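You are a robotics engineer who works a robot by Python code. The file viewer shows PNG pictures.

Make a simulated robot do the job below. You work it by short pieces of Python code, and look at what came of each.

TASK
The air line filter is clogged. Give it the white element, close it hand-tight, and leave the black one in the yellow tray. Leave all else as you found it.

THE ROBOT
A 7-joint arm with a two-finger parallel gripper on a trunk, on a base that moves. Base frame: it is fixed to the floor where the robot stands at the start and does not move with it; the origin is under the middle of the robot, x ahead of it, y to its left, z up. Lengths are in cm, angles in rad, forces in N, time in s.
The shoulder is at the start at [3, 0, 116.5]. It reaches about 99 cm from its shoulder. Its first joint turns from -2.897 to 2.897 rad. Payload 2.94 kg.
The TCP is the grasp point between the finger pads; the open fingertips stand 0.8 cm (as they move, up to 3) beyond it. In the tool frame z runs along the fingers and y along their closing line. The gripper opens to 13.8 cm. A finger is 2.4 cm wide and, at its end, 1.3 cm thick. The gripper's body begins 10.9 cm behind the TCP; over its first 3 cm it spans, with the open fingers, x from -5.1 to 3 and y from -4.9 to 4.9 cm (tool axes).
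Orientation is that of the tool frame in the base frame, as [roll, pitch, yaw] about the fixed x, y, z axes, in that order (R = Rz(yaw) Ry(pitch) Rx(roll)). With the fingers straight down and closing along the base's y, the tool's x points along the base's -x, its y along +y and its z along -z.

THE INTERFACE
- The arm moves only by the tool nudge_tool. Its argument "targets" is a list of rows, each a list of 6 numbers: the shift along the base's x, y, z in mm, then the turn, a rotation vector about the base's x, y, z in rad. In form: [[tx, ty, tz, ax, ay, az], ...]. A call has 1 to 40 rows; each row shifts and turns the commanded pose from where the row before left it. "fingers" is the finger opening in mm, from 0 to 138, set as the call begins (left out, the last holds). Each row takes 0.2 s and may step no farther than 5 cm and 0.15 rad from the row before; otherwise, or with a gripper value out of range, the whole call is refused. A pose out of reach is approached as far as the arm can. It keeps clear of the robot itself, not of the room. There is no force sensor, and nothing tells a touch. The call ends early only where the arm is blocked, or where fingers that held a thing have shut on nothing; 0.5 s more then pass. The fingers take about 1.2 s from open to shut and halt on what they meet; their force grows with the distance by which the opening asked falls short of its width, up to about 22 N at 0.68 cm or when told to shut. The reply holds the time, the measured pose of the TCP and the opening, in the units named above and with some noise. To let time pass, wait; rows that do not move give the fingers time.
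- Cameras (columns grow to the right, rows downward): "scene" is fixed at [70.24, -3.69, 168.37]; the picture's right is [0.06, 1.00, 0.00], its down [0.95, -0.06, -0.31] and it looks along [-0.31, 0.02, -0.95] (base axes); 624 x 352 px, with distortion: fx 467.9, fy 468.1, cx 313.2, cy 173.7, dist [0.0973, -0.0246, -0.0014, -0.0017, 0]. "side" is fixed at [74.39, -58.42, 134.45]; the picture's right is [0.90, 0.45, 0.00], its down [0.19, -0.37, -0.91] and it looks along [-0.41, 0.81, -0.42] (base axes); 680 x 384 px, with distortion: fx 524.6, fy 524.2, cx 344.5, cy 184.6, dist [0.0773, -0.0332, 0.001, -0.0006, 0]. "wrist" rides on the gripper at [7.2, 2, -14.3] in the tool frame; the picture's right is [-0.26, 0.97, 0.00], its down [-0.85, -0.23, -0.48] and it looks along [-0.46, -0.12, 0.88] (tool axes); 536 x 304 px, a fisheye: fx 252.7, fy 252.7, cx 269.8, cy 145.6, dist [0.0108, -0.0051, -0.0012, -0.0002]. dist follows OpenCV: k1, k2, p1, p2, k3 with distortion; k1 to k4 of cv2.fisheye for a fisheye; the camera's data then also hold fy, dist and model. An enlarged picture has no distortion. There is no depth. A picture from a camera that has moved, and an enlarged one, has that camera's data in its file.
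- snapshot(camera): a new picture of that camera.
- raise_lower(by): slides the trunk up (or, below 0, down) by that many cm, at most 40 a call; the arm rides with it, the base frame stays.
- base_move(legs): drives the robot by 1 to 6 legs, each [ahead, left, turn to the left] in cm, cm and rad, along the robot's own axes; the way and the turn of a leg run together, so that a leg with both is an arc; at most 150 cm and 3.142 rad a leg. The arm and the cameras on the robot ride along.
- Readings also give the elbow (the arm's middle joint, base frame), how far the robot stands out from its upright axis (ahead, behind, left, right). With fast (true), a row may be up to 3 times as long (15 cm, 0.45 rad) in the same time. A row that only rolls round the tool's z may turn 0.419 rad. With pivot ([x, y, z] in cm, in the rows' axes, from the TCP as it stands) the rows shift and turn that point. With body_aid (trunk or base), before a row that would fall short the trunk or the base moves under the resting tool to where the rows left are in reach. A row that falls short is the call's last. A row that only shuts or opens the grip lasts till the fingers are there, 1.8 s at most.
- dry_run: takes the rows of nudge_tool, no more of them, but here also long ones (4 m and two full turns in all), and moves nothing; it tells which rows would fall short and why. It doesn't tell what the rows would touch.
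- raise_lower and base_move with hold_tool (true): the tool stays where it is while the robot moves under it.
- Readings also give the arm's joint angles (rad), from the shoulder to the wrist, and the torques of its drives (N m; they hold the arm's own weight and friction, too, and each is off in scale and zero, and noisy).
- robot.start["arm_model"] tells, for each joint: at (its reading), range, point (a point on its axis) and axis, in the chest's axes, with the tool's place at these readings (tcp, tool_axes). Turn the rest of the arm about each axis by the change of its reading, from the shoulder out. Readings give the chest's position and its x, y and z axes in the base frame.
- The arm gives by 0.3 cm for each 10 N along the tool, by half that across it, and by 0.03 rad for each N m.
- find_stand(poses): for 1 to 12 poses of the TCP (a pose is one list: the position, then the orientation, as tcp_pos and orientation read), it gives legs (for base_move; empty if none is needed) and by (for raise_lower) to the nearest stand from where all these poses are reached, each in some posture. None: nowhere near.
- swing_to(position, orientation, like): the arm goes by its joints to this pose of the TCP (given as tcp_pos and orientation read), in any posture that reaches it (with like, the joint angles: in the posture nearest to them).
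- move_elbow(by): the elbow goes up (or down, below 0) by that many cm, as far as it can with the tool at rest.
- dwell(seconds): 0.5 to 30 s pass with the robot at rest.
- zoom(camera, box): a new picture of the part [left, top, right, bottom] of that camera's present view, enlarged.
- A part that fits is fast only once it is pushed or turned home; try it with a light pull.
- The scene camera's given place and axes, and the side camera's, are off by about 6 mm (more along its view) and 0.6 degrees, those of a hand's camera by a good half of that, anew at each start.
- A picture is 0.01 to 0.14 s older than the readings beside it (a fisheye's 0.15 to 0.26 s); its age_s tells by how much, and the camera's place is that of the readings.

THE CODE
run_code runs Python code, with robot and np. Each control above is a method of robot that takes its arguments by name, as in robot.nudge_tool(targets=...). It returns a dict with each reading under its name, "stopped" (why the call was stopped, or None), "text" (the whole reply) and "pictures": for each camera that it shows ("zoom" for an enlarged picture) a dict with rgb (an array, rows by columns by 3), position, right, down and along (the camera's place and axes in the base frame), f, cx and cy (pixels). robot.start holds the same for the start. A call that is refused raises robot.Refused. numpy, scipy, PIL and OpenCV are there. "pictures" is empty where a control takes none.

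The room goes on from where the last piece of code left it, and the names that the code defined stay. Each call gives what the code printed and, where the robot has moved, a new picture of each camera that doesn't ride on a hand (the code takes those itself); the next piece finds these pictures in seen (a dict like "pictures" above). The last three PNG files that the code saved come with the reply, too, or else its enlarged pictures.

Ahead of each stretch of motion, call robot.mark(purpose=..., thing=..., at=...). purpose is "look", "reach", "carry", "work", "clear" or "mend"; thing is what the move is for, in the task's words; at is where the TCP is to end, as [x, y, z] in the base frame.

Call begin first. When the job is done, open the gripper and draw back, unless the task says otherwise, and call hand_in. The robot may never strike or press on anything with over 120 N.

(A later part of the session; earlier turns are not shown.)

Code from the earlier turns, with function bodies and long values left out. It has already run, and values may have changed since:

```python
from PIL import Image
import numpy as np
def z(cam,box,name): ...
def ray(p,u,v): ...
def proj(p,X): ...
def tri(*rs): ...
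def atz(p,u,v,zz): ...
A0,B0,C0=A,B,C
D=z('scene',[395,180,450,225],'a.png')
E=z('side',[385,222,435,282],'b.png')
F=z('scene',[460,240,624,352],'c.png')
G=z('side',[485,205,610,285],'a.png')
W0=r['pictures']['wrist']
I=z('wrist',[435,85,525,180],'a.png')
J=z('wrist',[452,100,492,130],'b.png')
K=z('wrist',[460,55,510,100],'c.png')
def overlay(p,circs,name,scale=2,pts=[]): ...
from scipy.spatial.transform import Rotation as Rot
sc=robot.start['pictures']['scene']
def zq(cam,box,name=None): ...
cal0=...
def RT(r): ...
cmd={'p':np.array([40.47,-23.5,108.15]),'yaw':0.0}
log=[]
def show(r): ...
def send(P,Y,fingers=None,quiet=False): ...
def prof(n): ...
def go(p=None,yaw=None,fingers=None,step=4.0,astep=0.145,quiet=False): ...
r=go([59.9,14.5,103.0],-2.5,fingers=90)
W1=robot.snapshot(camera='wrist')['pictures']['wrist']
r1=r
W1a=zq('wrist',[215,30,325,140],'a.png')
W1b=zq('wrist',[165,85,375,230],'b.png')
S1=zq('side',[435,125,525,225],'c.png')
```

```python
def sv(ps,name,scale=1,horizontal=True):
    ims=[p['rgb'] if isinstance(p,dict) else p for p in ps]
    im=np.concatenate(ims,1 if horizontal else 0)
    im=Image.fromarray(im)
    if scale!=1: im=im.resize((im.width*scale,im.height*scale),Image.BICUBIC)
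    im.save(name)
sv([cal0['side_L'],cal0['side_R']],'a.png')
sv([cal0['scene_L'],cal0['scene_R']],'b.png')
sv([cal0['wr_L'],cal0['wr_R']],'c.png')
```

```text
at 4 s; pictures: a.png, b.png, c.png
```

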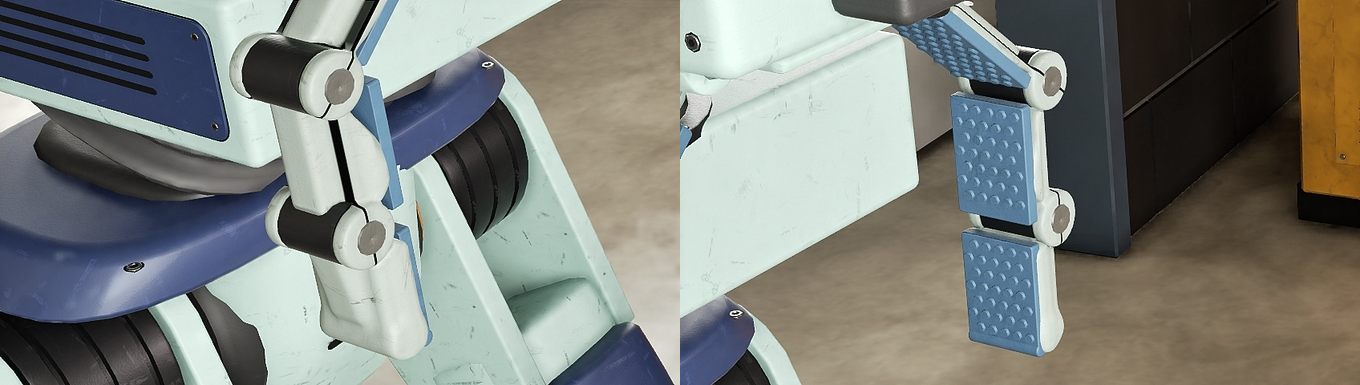

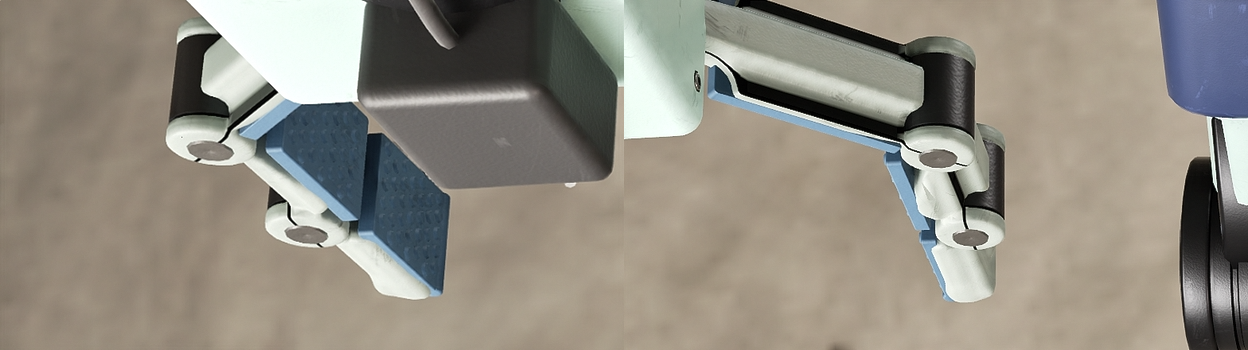

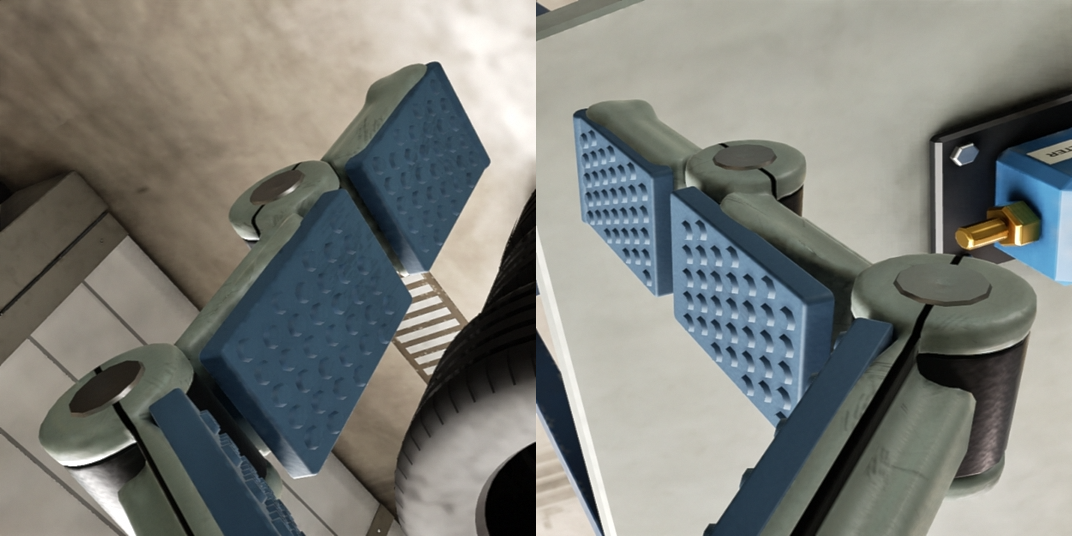

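```python
from scipy.optimize import least_squares
r0=robot.start
h=lambda u,v,s=2:((u+.5)/s-.5,(v+.5)/s-.5)
Afirst=dict(A0);Afirst.update(f=1269.7,cx=37.9,cy=-3.6)
obs=[] # cam,pic,uv,key,sigma
def O(cam,p,uv,key,sig=1.5): obs.append((cam,{k:v for k,v in p.items() if k!='rgb'},np.array(uv,float),key,sig))
poses={0:r0,1:r1}
for cam,n,sx,sy,m,d in [('side','side_L',-1,-1,(339,86),(371,239)),('side','side_R',-1,1,(373,81),(381,219)),('scene','scene_L',-1,-1,(210,151),(306,235)),('scene','scene_R',-1,1,(314,158),(346,238)),('wrist','wr_L',1,-1,(106,386),(277,185)),('wrist','wr_R',1,1,(407,284),(208,157))]:
    O(cam,cal0[n],m,('pin',0,'m',sx,sy),2.5);O(cam,cal0[n],d,('pin',0,'d',sx,sy),2.5)
O('wrist',W1b,h(102,522),('pin',1,'d',1,-1));O('wrist',W1b,h(962,313),('pin',1,'d',1,1))
for uv,j,sy in [((735,269),'m',1),((708,472),'d',1),((483,52),'m',-1),((468,238),'d',-1)]: O('side',S1,h(*uv),('pin',1,j,-1,sy))
for uv,k in [((299,189),'b3'),((873,358),'b2'),((203,635),'b4'),((519,905),'drain'),((522,742),'btop')]: O('wrist',W1a,h(*uv),k)
O('wrist',W1b,h(320,497),'white')
for uv,k in [((73,138),'b1'),((403,305),'b3'),((353,140),'drain')]: O('scene',A0,uv,k,2)
O('scene',Afirst,(251.5,299.5),'b2');O('scene',D,(335,143),'white',2)
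for uv,k in [((214,270),'b1'),((437,315),'b2'),((469,160),'b3')]: O('side',C0,uv,k,2)
O('side',B0,(367,39),'drain',2);O('side',B0,(352,177),'btop',3);O('side',E,(329,89),'white',2)
O('wrist',cal0['wr_R'],(429,154),'b1');O('wrist',J,(349,186),'b4',4);O('wrist',I,(410,381),'drain',3);O('wrist',K,(313,320),'white',3)
def corr(cam,p,V=None):
    V=V or BAv
    e=V[cam];M=np.stack([p['right'],p['down'],p['along']],1)
    M2=M@Rot.from_rotvec(e[3:]).as_matrix()
    q=dict(p);q['position']=p['position']+M@e[:3];q['right'],q['down'],q['along']=M2.T
    return q
init={'scene':np.zeros(6),'side':np.zeros(6),'wrist':np.zeros(6),'c':np.array([59.9,14.5]),'bolt':np.array([3.8,4,0.2,82.7]),'drain':np.array([98.3]),'btop':np.array([93.9]),'white':np.array([49.5,17.3,88.2]),
 'wm':np.array([1.4]),'wd':np.array([1.3]),(0,'m'):np.array([8,-6.]),(0,'d'):np.array([8,-3.]),(1,'m'):np.array([5,-5.]),(1,'d'):np.array([5,-1.])}
def point(key,V):
    if isinstance(key,tuple):
        _,k,j,sx,sy=key;rr=poses[k]
        return np.array(rr['tcp_pos'])+RT(rr)@np.array([sx*V['w'+j][0],sy*V[(k,j)][0],V[(k,j)][1]])
    if key in('b1','b2','b3','b4'):
        sx,sy={'b1':(-1,-1),'b2':(1,-1),'b3':(1,1),'b4':(-1,1)}[key];a,b,t,zz=V['bolt']
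        return np.array([V['c'][0]+sx*a*np.cos(t)-sy*b*np.sin(t),V['c'][1]+sx*a*np.sin(t)+sy*b*np.cos(t),zz])
    if len(V[key])==1: return np.r_[V['c'],V[key]]
    return V[key]
def BA(verbose=True):
    global BAv
    keys=list(init);sz=np.cumsum([0]+[len(init[k]) for k in keys])
    un=lambda x:{k:x[sz[i]:sz[i+1]] for i,k in enumerate(keys)}
    def f(x):
        V=un(x);res=[(proj(corr(c,p,V),point(k,V))[0]-uv)/s for c,p,uv,k,s in obs]
        for c,s in(('scene',1),('side',1),('wrist',.55)): res.append(V[c]/(s*np.array([.45,.45,.8,.008,.008,.008])))
        return np.concatenate(res)
    s=least_squares(f,np.concatenate([init[k] for k in keys]),loss='soft_l1',x_scale='jac')
    BAv=un(s.x);sd=un(np.sqrt(np.diag(np.linalg.pinv(s.jac.T@s.jac))))
    for k in keys: print(k,BAv[k].round(3),'+-',sd[k].round(3))
    R=s.fun[:2*len(obs)].reshape(-1,2);print('rms',np.sqrt((R**2).mean()))
    for o,e in zip(obs,R):
        if np.abs(e).max()>1.5: print(o[0],o[3],e.round(1))
BA()
```

```text
scene [ 0.12  -0.335 -0.287  0.002 -0.004 -0.002] +- [0.281 0.265 0.417 0.003 0.004 0.002]
side [-0.38   0.273 -0.383  0.003  0.007  0.005] +- [0.221 0.394 0.268 0.002 0.003 0.002]
wrist [-0.028 -0.33  -0.628 -0.002 -0.001 -0.002] +- [0.037 0.208 0.376 0.002 0.001 0.001]
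c [59.658 14.678] +- [0.032 0.033]
bolt [ 3.412  4.427  0.111 82.659] +- [0.022 0.025 0.004 0.447]
drain [98.307] +- [0.437]
btop [93.844] +- [0.441]
white [49.267 17.317 88.29 ] +- [0.055 0.076 0.452]
wm [1.286] +- [0.049]
wd [1.302] +- [0.044]
(0, 'm') [ 8.385 -6.517] +- [0.042 0.426]
(0, 'd') [ 8.277 -2.519] +- [0.039 0.428]
(1, 'm') [ 5.963 -4.819] +- [0.084 0.432]
(1, 'd') [ 5.866 -0.809] +- [0.057 0.432]
rms 0.5232826007957148
wrist ('pin', 1, 'd', 1, -1) [2.1 0.2]
wrist white [-1.7  0.1]
at 4 s; pictures: none, as the robot has not moved
```

```python
init['wt']=np.array([1.1]);init[(0,'t')]=np.array([6.9,.8])
O('side',cal0['side_R'],(289,341),('pin',0,'t',1,1),3);O('side',cal0['side_R'],(358,357),('pin',0,'t',-1,1),3)
O('wrist',cal0['wr_L'],(440,62),('pin',0,'t',1,-1),3);O('wrist',cal0['wr_L'],(490,163),('pin',0,'t',-1,-1),3)
O('wrist',cal0['wr_R'],(38,113),('pin',0,'t',1,1),3);O('wrist',cal0['wr_R'],(45,220),('pin',0,'t',-1,1),3)
BA()
```

```text
scene [ 0.08  -0.314 -0.273  0.002 -0.004 -0.002] +- [0.273 0.265 0.411 0.003 0.003 0.002]
side [-0.41   0.238 -0.314  0.002  0.007  0.005] +- [0.22  0.384 0.257 0.002 0.003 0.002]
wrist [-0.04  -0.356 -0.624 -0.002 -0.001 -0.002] +- [0.033 0.205 0.37  0.002 0.001 0.001]
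c [59.662 14.691] +- [0.032 0.029]
bolt [ 3.413  4.427  0.111 82.636] +- [0.022 0.025 0.004 0.44 ]
drain [98.282] +- [0.429]
btop [93.816] +- [0.434]
white [49.269 17.33  88.263] +- [0.055 0.075 0.445]
wm [1.307] +- [0.045]
wd [1.322] +- [0.041]
(0, 'm') [ 8.378 -6.509] +- [0.04  0.419]
(0, 'd') [ 8.269 -2.516] +- [0.037 0.421]
(1, 'm') [ 5.954 -4.804] +- [0.083 0.425]
(1, 'd') [ 5.859 -0.796] +- [0.058 0.425]
wt [1.178] +- [0.033]
(0, 't') [6.906 1.11 ] +- [0.044 0.428]
rms 0.532843194548241
wrist ('pin', 1, 'd', 1, -1) [2.4 0.2]
wrist white [-1.6  0.1]
at 4 s; pictures: none, as the robot has not moved
```

```python
x,y=BAv['c']
cs=[(x,y,88.95,2.95),(x,y,87.15,2.95)]
overlay(corr('side',C0),cs+[(*BAv['white'][:2],81.5,1.6)],'a.png')
overlay(corr('wrist',W1a),cs+[(x,y,93.8,1.5),(x,y,95.2,2.7),(*BAv['white'][:2],81.5,1.6)],'b.png')
```

```text
at 4 s; pictures: a.png, b.png
```

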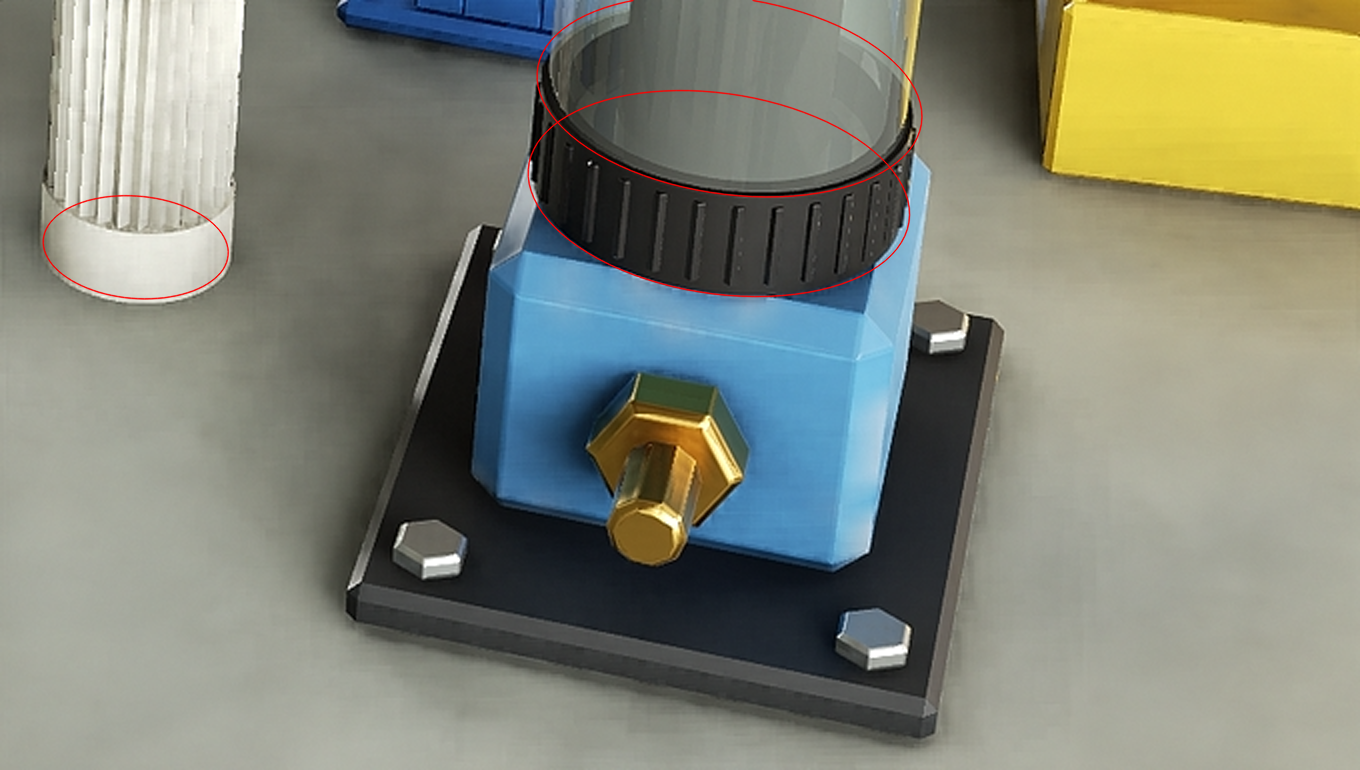

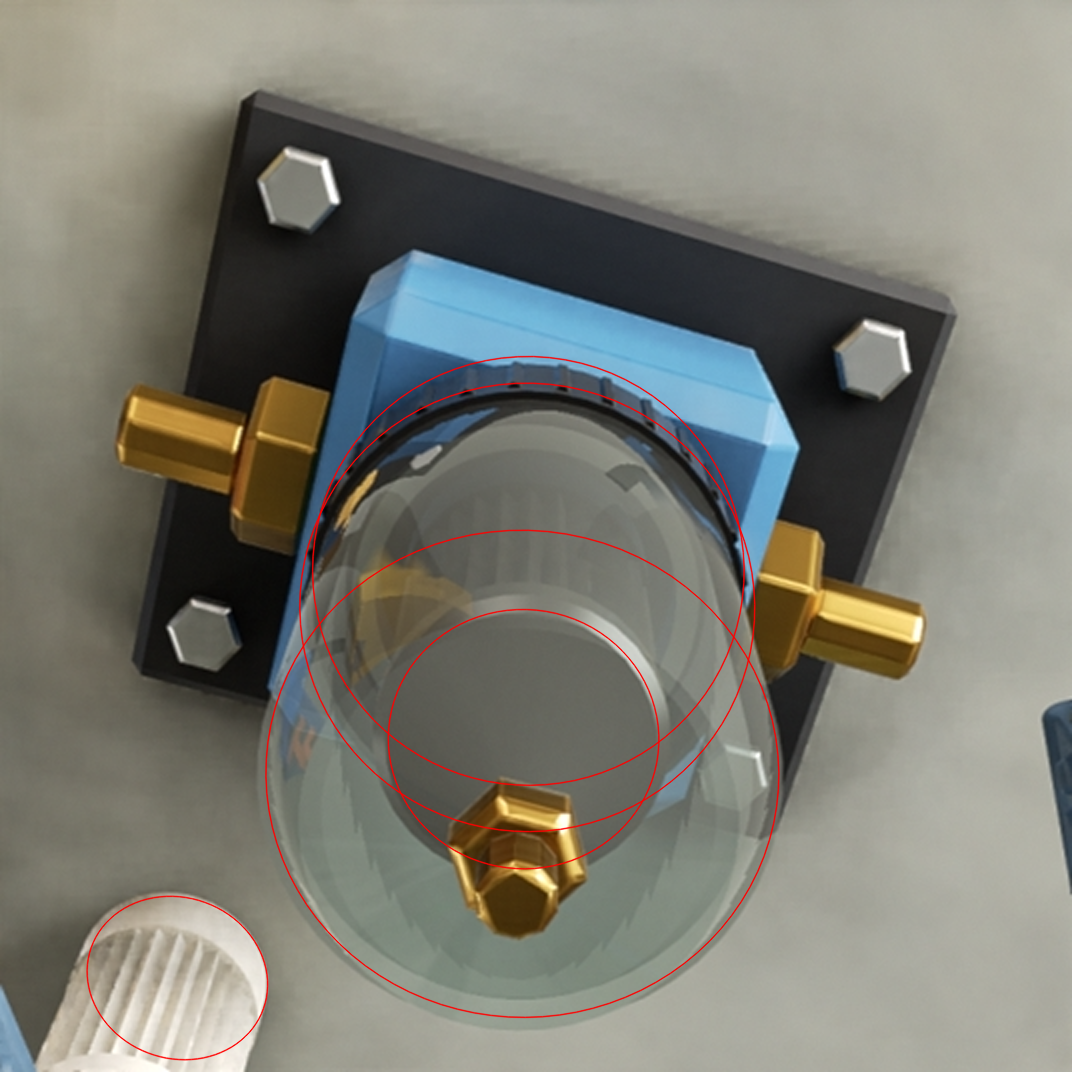

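```python
robot.mark(purpose='reach',thing='air line filter bowl',at=[59.65,14.68,90.8])
r=go([59.65,14.68,90.8],-2.75,fingers=76,step=3)
r2=r
S2=zq('side',[420,195,520,300]);sv([S2],'a.png',2)
W2=zq('wrist',[170,20,380,240]);sv([W2],'b.png',2)
```

```text
t 5.9 tcp [59.7, 14.75, 90.95] yaw -2.752 zaxis [ 0.0025 -0.0007] open 7.53 stopped None
   q [-0.48, 0.883, -0.358, 1.405, 0.347, 0.915, 2.782] tau [-0.44, -21.17, -3.05, -5.95, -0.14, -0.13, 0.2] cmd [59.65 14.68 90.8 ] -2.75
at 6 s; pictures: scene, side, a.png, b.png
```

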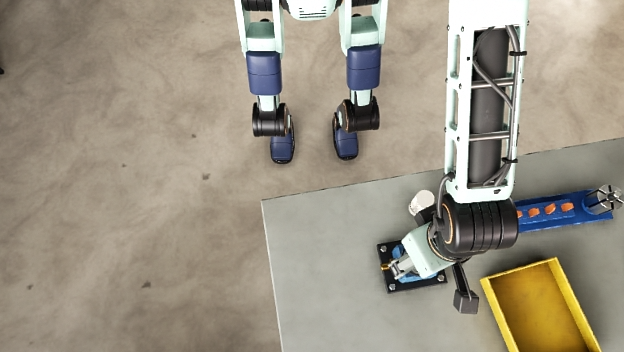

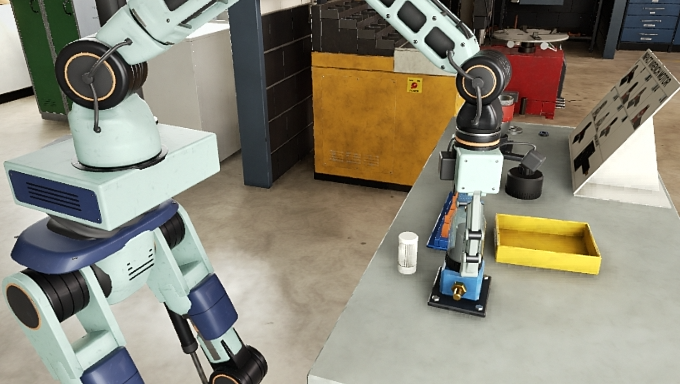

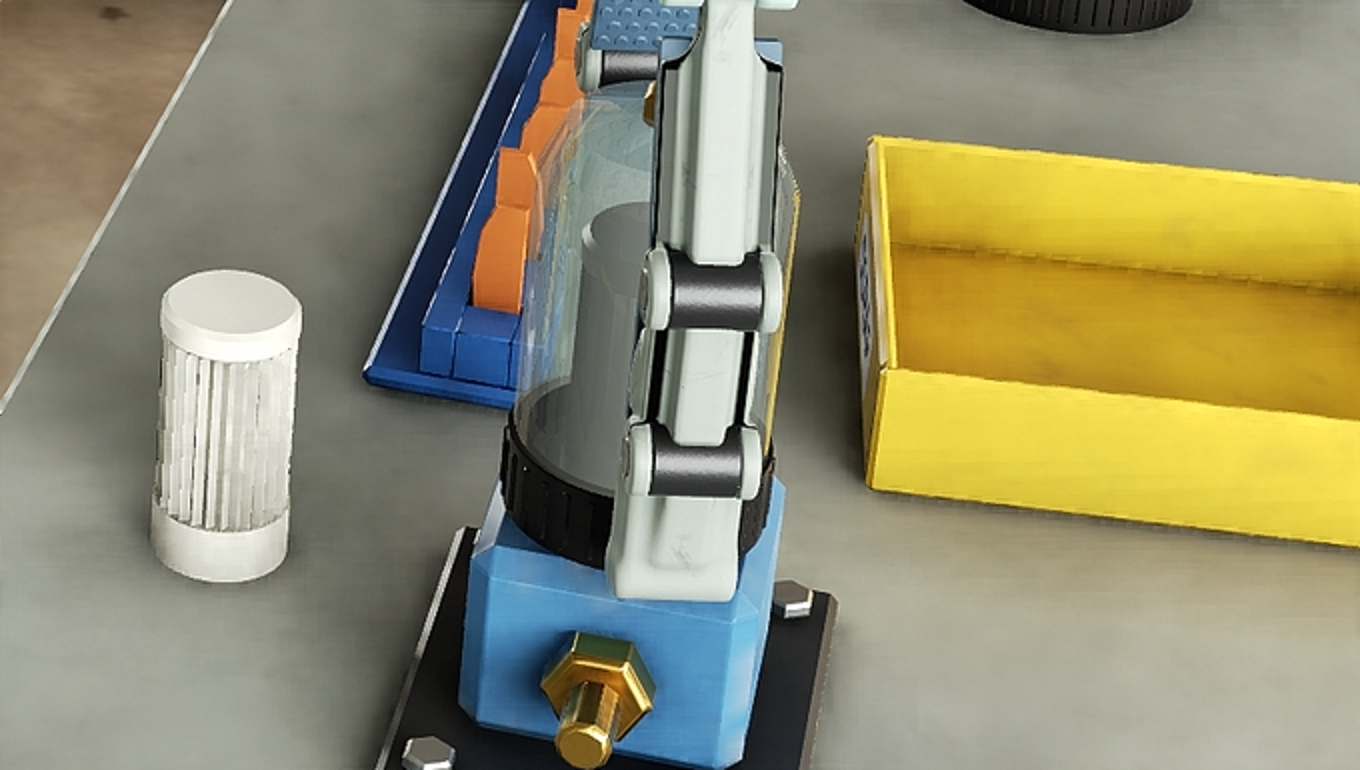

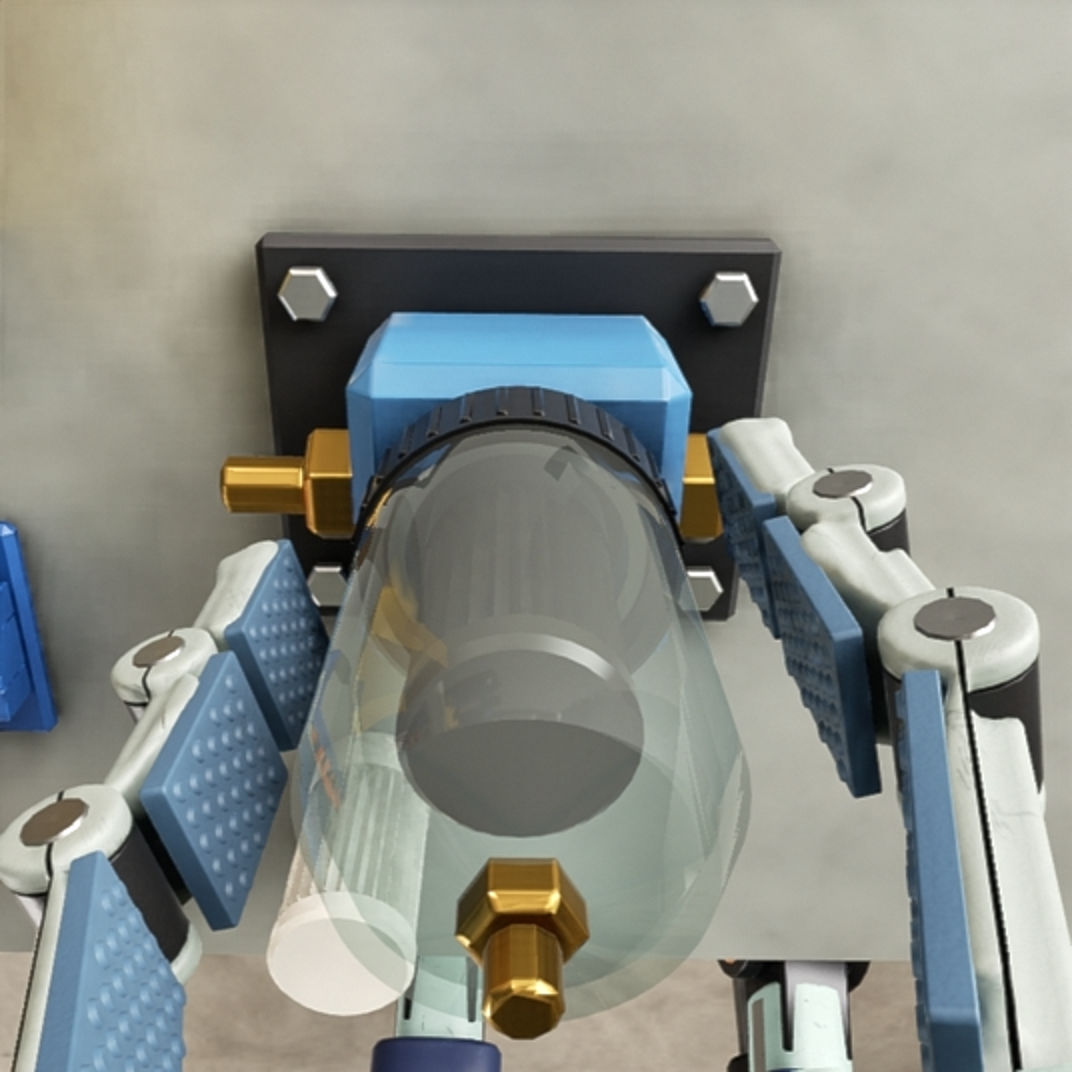

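```python
for i in range(3):
    q=robot.snapshot(camera='wrist');print(q['pictures']['wrist']['position'],q['pictures']['wrist']['along'],list(q.keys()))
Rm=RT(r2);print(np.array(r2['tcp_pos'])+Rm@np.array([7.2,2,-14.3]))
for rr,p in ((r0,W0),(r1,W1a),(r2,W2)):
    Rm=RT(rr);print(Rm.T@(p['position']-rr['tcp_pos']),Rm.T@p['right'],Rm.T@p['along'])
```

```text
[ 67.18  15.77 105.15] [-0.4705 -0.0608 -0.8803] ['stopped', 'text', 'taken', 'pictures']
[ 67.18  15.77 105.15] [-0.4705 -0.0608 -0.8803] ['stopped', 'text', 'taken', 'pictures']
[ 67.18  15.77 105.15] [-0.4705 -0.0608 -0.8803] ['stopped', 'text', 'taken', 'pictures']
[ 67.08459077  15.6477243  105.26753855]
[  7.16735303   1.93016272 -14.2539862 ] [-0.26066173  0.96541551 -0.00173282] [-0.46077624 -0.12284677  0.87901262]
[  7.2666808    1.91256174 -14.26423702] [-2.61063078e-01  9.65302538e-01  9.30752468e-05] [-0.46138367 -0.1247692   0.87841574]
[  7.33449732   1.92299205 -14.18231471] [-2.61105717e-01  9.65317602e-01 -2.84799198e-04] [-0.46004485 -0.12404457  0.87918522]
at 6 s; pictures: none, as the robot has not moved
```

```python
mount=np.array([7.23,1.955,-14.26])
rt=np.array([-0.2610,0.96534,0]);al=np.array([-0.4607,-0.12456,0.8788]);al/=np.linalg.norm(al);Mt=np.stack([rt,np.cross(al,rt),al],1)
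def toolpose(p=None):
    p=p or robot.snapshot(camera='wrist')['pictures']['wrist']
    M=np.stack([p['right'],p['down'],p['along']],1);Rm=Rot.from_matrix(M@Mt.T)
    return {'tcp_pos':p['position']-Rm.as_matrix()@mount,'orientation':Rm.as_euler('xyz')}
def tp(p=None):
    t=toolpose(p);Rm=RT(t);print('tool',t['tcp_pos'].round(2),'yaw %.3f'%np.arctan2(-Rm[0,1],Rm[1,1]),'zaxis',Rm[:2,2].round(4));return t
poses[0]=tp(W0);poses[1]=tp(W1a);poses[2]=tp(W2)
init[(2,'m')]=np.array([5,-4.6]);init[(2,'d')]=np.array([5,-.6])
for uv,j,sy in [((955,618),'m',1),((843,483),'d',1),((54,822),'m',-1),((158,651),'d',-1)]: O('wrist',W2,h(*uv),('pin',2,j,1,sy))
for uv,k in [((307,293),'b3'),((729,298),'b2'),((524,1008),'drain'),((520,742),'btop'),((341,960),'white')]: O('wrist',W2,h(*uv),k)
BA()
```

```text
tool [ 40.51 -23.51 108.1 ] yaw -0.001 zaxis [-0.001   0.0012]
tool [ 59.9   14.53 103.03] yaw -2.501 zaxis [-0.0037  0.002 ]
tool [59.8  14.82 90.87] yaw -2.752 zaxis [ 0.0033 -0.0009]
scene [ 0.147 -0.317 -0.285  0.001 -0.005 -0.003] +- [0.272 0.26  0.392 0.003 0.003 0.002]
side [-0.251  0.237 -0.452  0.003  0.005  0.004] +- [0.209 0.368 0.245 0.002 0.003 0.002]
wrist [-0.01  -0.242 -0.619  0.001 -0.002 -0.001] +- [0.024 0.192 0.351 0.002 0.001 0.001]
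c [59.686 14.671] +- [0.03  0.021]
bolt [ 3.421  4.426  0.111 82.661] +- [0.021 0.022 0.004 0.407]
drain [98.318] +- [0.4]
btop [93.887] +- [0.404]
white [49.304 17.298 88.277] +- [0.053 0.061 0.415]
wm [1.281] +- [0.042]
wd [1.281] +- [0.038]
(0, 'm') [ 8.389 -6.539] +- [0.039 0.397]
(0, 'd') [ 8.289 -2.522] +- [0.035 0.398]
(1, 'm') [ 5.982 -4.812] +- [0.085 0.401]
(1, 'd') [ 5.874 -0.82 ] +- [0.034 0.4  ]
wt [1.178] +- [0.032]
(0, 't') [6.905 1.082] +- [0.044 0.404]
(2, 'm') [ 5.262 -4.629] +- [0.039 0.401]
(2, 'd') [ 5.18  -0.593] +- [0.044 0.406]
rms 0.6087994708240858
wrist drain [ 0.  -2.6]
wrist b2 [0.  1.9]
wrist white [-0.8  3.3]
at 6 s; pictures: none, as the robot has not moved
```

```python
robot.mark(purpose='work',thing='air line filter bowl',at=[59.68,14.67,90.8])
r=send([[59.6,14.6,90.8]],[-2.75],fingers=0)
W3=zq('wrist',[170,20,380,240]);tp(W3)
if r['opening']>6.0: r=send([cmd['p']],[cmd['yaw']],fingers=0)
r=go([59.6,14.6,90.82],-2.15,astep=0.15)
W4=zq('wrist',[170,20,380,240]);tp(W4)
sv([W3,W4],'a.png')
S4=zq('side',[420,195,520,300]);sv([S4],'b.png',2)
```

```text
t 7.0 tcp [59.74, 14.68, 90.94] yaw -2.752 zaxis [ 0.0014 -0.0033] open 5.71 stopped None
   q [-0.48, 0.881, -0.36, 1.407, 0.346, 0.915, 2.78] tau [-0.55, -20.66, -2.27, -5.8, 0.03, 0.91, 0.16] cmd [59.6 14.6 90.8] -2.75
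tool [59.72 14.63 90.79] yaw -2.752 zaxis [ 0.0023 -0.0023]
t 8.5 tcp [59.71, 14.7, 90.95] yaw -2.156 zaxis [ 0.0008 -0.0017] open 5.71 stopped None
   q [-0.401, 0.86, -0.23, 1.412, 0.222, 0.892, 2.264] tau [-0.3, -21.56, -1.38, -5.16, -0.17, 0.76, 0.14] cmd [59.6  14.6  90.82] -2.15
tool [59.75 14.61 90.84] yaw -2.156 zaxis [0.0041 0.0003]
at 8 s; pictures: scene, side, a.png, b.png
```

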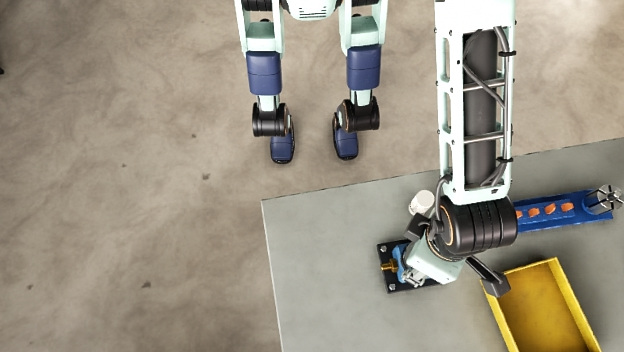

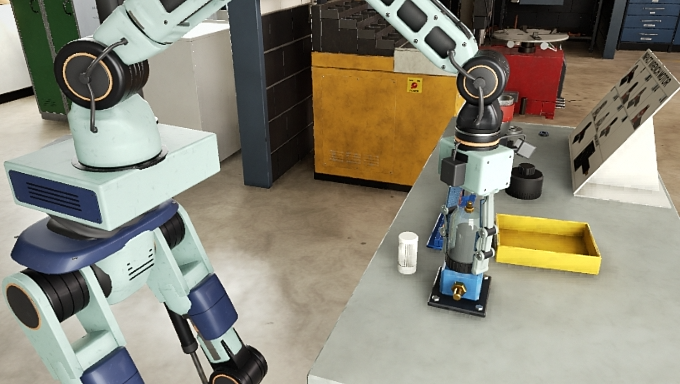

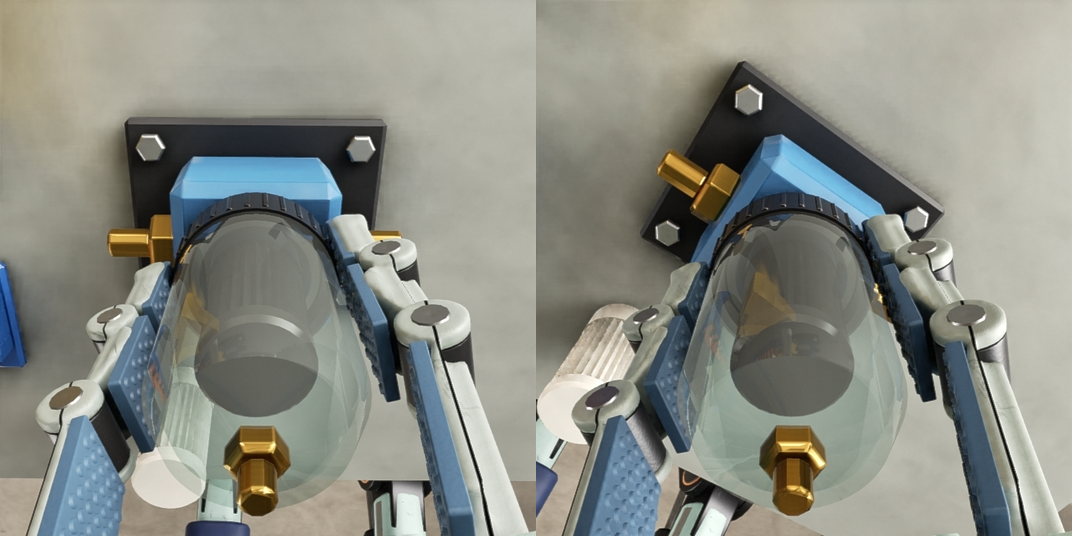

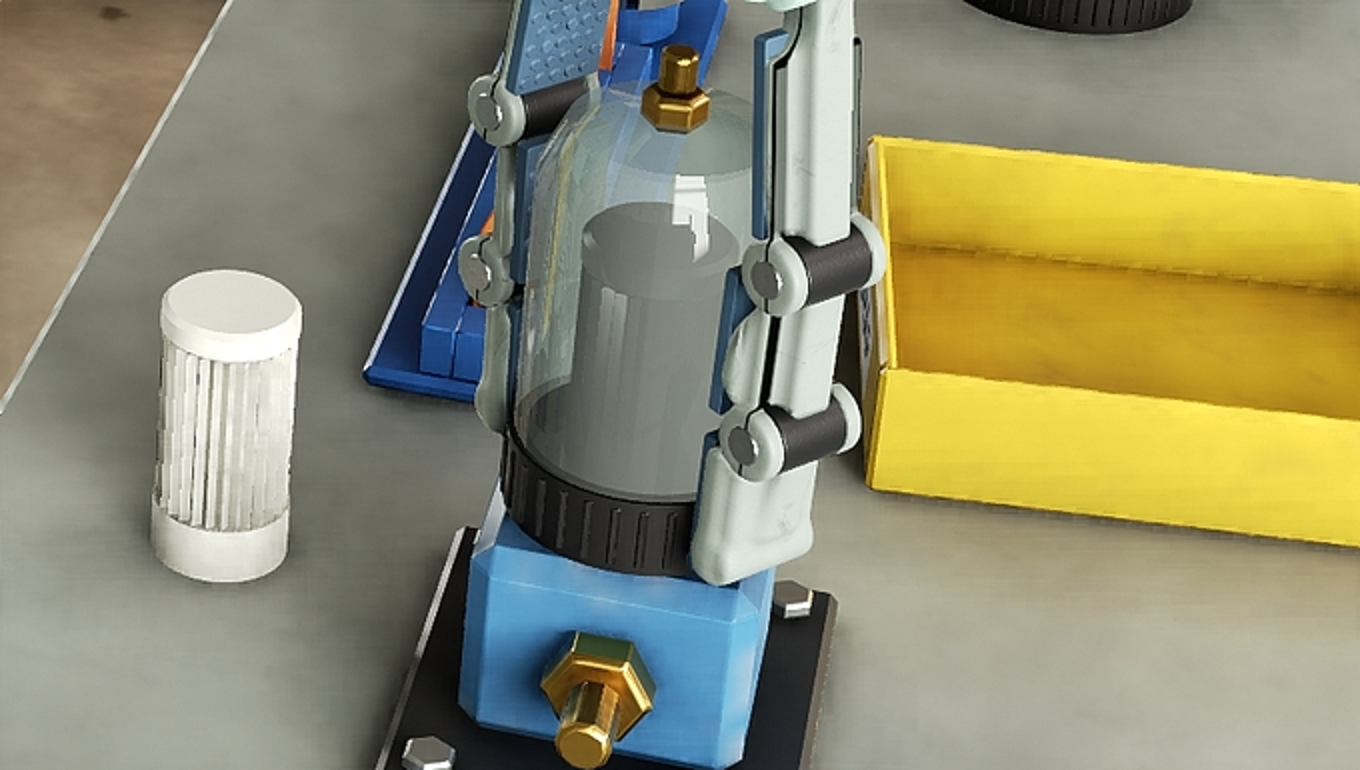

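```python
def hexz(): return zq('wrist',[240,180,295,235])
def tipz(): return zq('side',[450,192,490,222])
HX=[hexz()];TZ=[tipz()]
r=go([59.6,14.6,90.92],-0.6,astep=0.3)
HX.append(hexz());TZ.append(tipz());tp(HX[-1])
sv(HX,'a.png');sv(TZ,'b.png')
S5=zq('side',[425,245,495,320]);sv([C0,S5],'c.png')
```

```text
t 10.3 tcp [59.66, 14.65, 90.97] yaw -0.598 zaxis [0.0031 0.001 ] open 5.71 stopped None
   q [-0.164, 0.848, 0.138, 1.415, -0.133, 0.883, 0.939] tau [-0.07, -20.96, 0.88, -6.76, -0.08, 0.05, 0.16] cmd [59.6  14.6  90.92] -0.6
tool [59.73 14.5  90.75] yaw -0.600 zaxis [0.0032 0.0018]
at 10 s; pictures: scene, side, a.png, b.png, c.png
```

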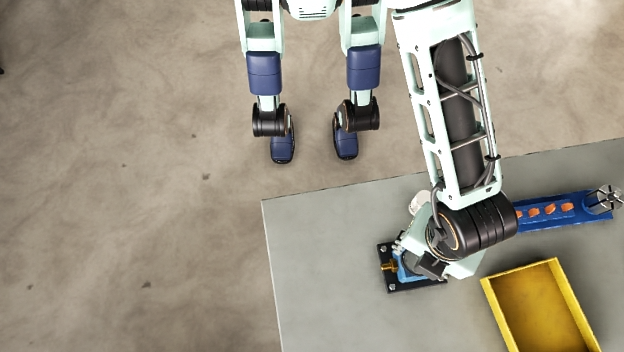

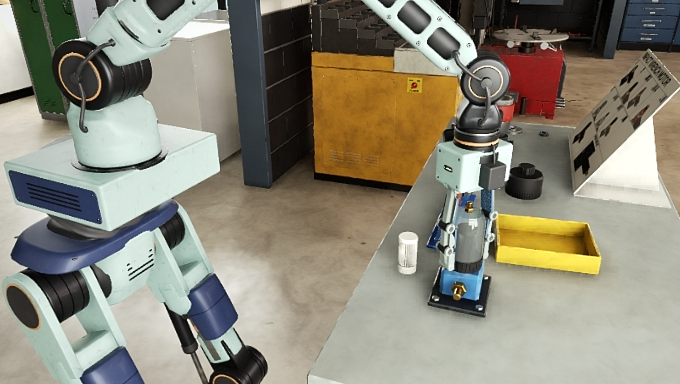

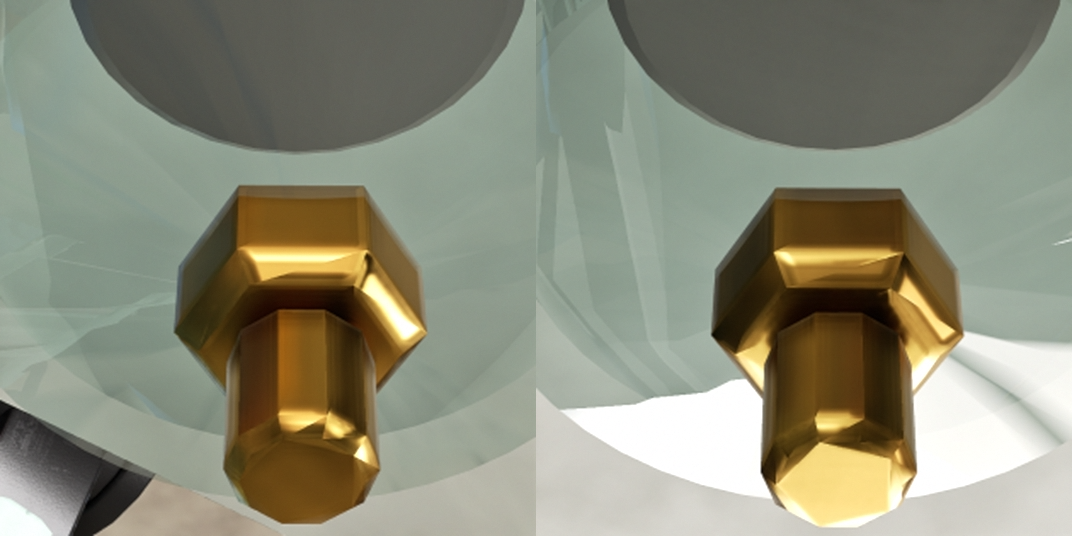

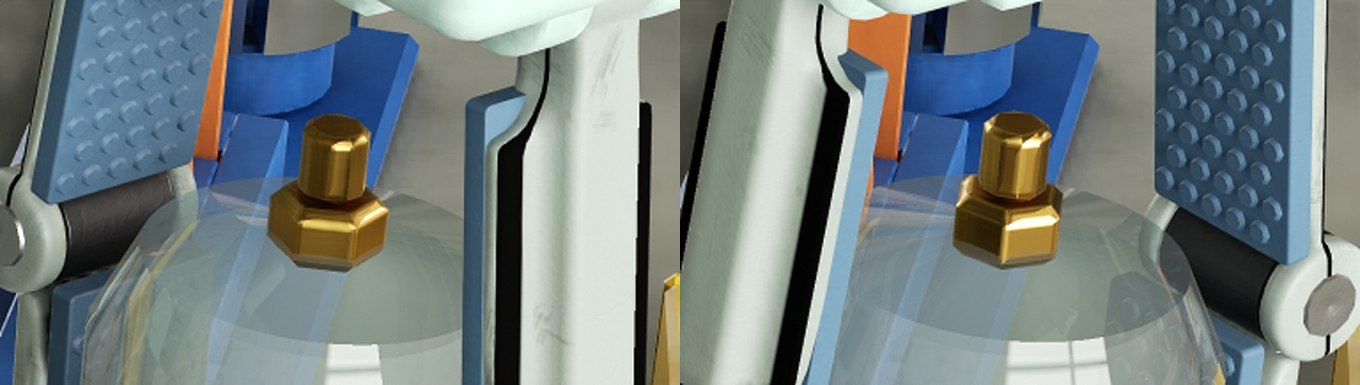

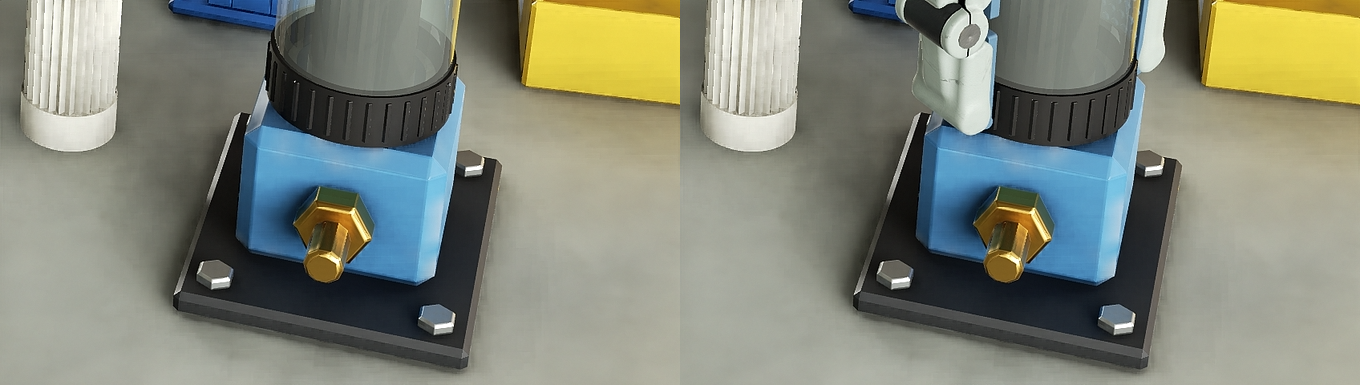

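```python
print(r['text'])
print(robot.dry_run(targets=[[0,0,2,0,0,2.0],[0,0,0,0,0,2.0]])['text'])
r=go([59.6,14.66,91.15],3.3,astep=0.33)
print(r['text'])
HX.append(hexz());TZ.append(tipz());tp(HX[-1])
sv(HX[-2:],'a.png');sv(TZ[-2:],'b.png')
S5=zq('side',[425,245,495,320]);sv([C0,S5],'c.png')
```

```text
clock: 10.3
tcp_pos: [59.66, 14.65, 90.97]
orientation: [3.139, 0.002, 2.544]
opening: 5.71
joint angles: [-0.164, 0.848, 0.138, 1.415, -0.133, 0.883, 0.939]
joint torques: [-0.07, -20.96, 0.88, -6.76, -0.08, 0.05, 0.16]
elbow: [32.07, 5.21, 137.84]
joints allow a turn about the tool's z of: [2.793, -4.538]
trunk travel left (down, up): [-38.5, 6.8]
robot x, y, heading: [0.24, -0.08, 0.001]
stands out: [64.7, 28.3, 28.8, 28.3]
chest position: [-0.07, -0.09, 116.45]
chest axes: [[1.0, 0.0, 0.0], [0.0, 1.0, 0.0], [0.0, 0.0, 1.0]]
every row is in reach
t 13.5 tcp [59.69, 14.63, 91.06] yaw -2.982 zaxis [ 0.0042 -0.0009] open 5.71 stopped None
   q [0.291, 1.079, 0.942, 1.412, -0.92, 1.117, -2.499] tau [-0.33, -20.61, 7.27, -4.3, 0.33, 0.36, 0.09] cmd [59.6  14.66 91.15] 3.3
clock: 13.5
tcp_pos: [59.69, 14.63, 91.06]
orientation: [3.14, -0.004, 0.16]
opening: 5.71
joint angles: [0.291, 1.079, 0.942, 1.412, -0.92, 1.117, -2.499]
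joint torques: [-0.33, -20.61, 7.27, -4.3, 0.33, 0.36, 0.09]
elbow: [34.88, -6.89, 131.52]
joints allow a turn about the tool's z of: [6.283, -0.524]
trunk travel left (down, up): [-38.5, 6.8]
robot x, y, heading: [0.24, -0.08, 0.001]
stands out: [69.5, 28.3, 28.8, 28.3]
chest position: [-0.02, -0.09, 116.49]
chest axes: [[1.0, 0.0001, -0.0006], [-0.0001, 1.0, 0.0], [0.0006, 0.0, 1.0]]
tool [59.71 14.59 90.99] yaw -2.982 zaxis [ 0.0063 -0.003 ]
at 13 s; pictures: scene, side, a.png, b.png, c.png
```

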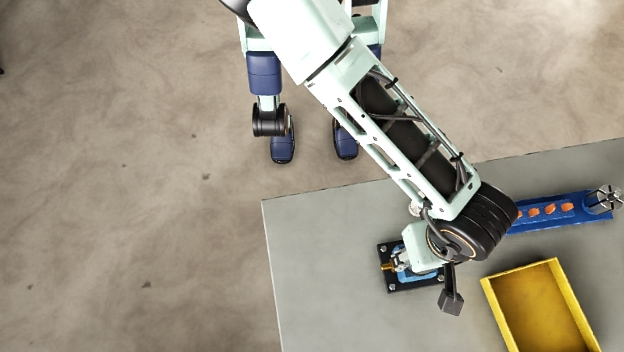

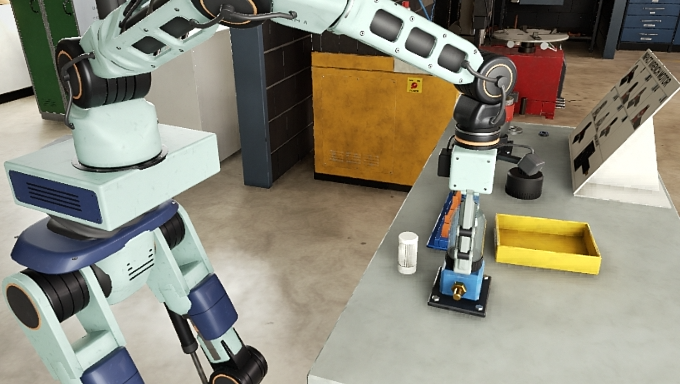

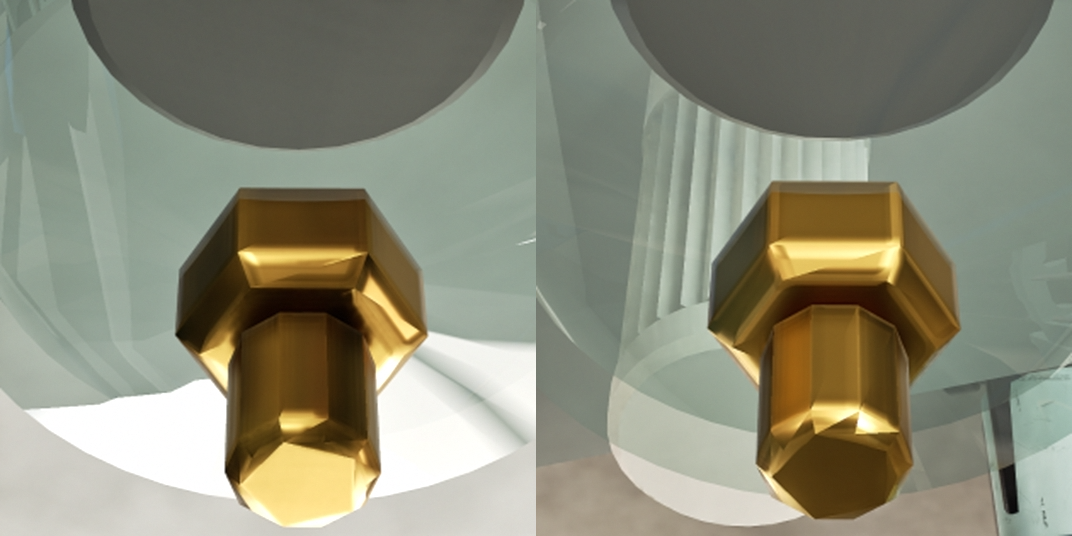

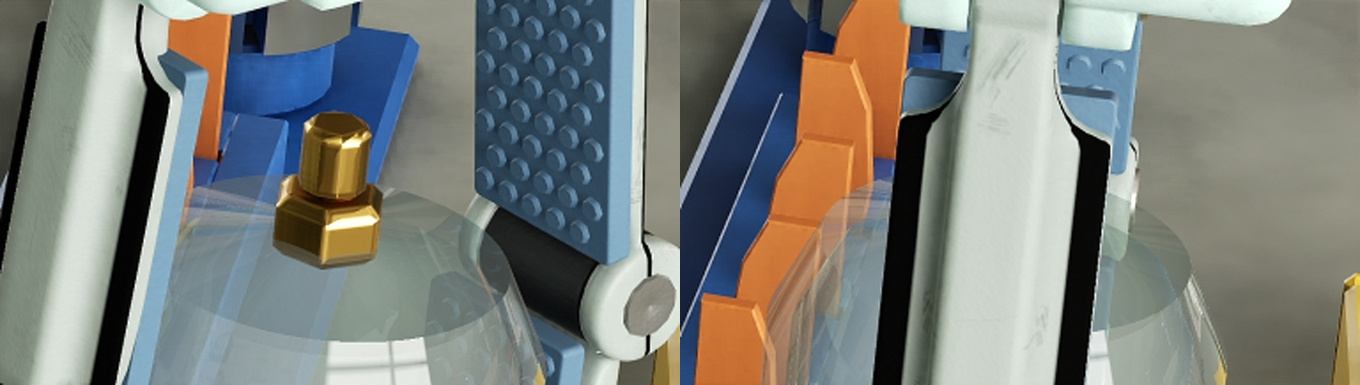

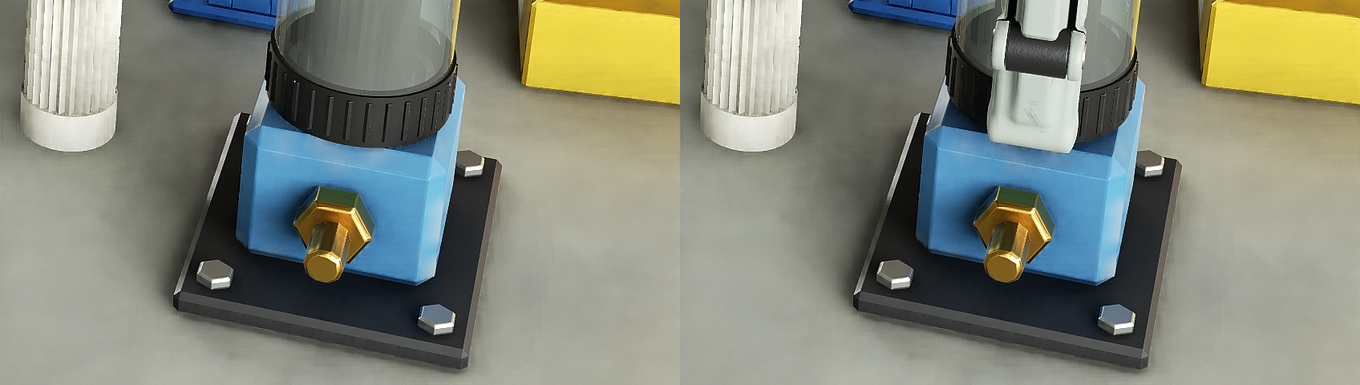

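```python
def colz(): return zq('side',[440,250,490,280])
CZ=[colz()]
r=go([59.6,14.66,91.5],3.68,astep=0.2)
HX.append(hexz());CZ.append(colz());tp(HX[-1])
sv(HX[-2:],'a.png');sv(CZ[-2:],'b.png')
```

```text
t 14.2 tcp [59.68, 14.65, 91.07] yaw -2.601 zaxis [ 0.0048 -0.0002] open 5.71 stopped None
   q [0.316, 1.103, 0.995, 1.417, -0.969, 1.143, -2.855] tau [-0.34, -24.15, 9.06, -5.4, 0.39, 0.89, 0.17] cmd [59.6  14.66 91.5 ] 3.68
tool [59.71 14.54 90.88] yaw -2.600 zaxis [ 0.0056 -0.0002]
at 14 s; pictures: scene, side, a.png, b.png
```

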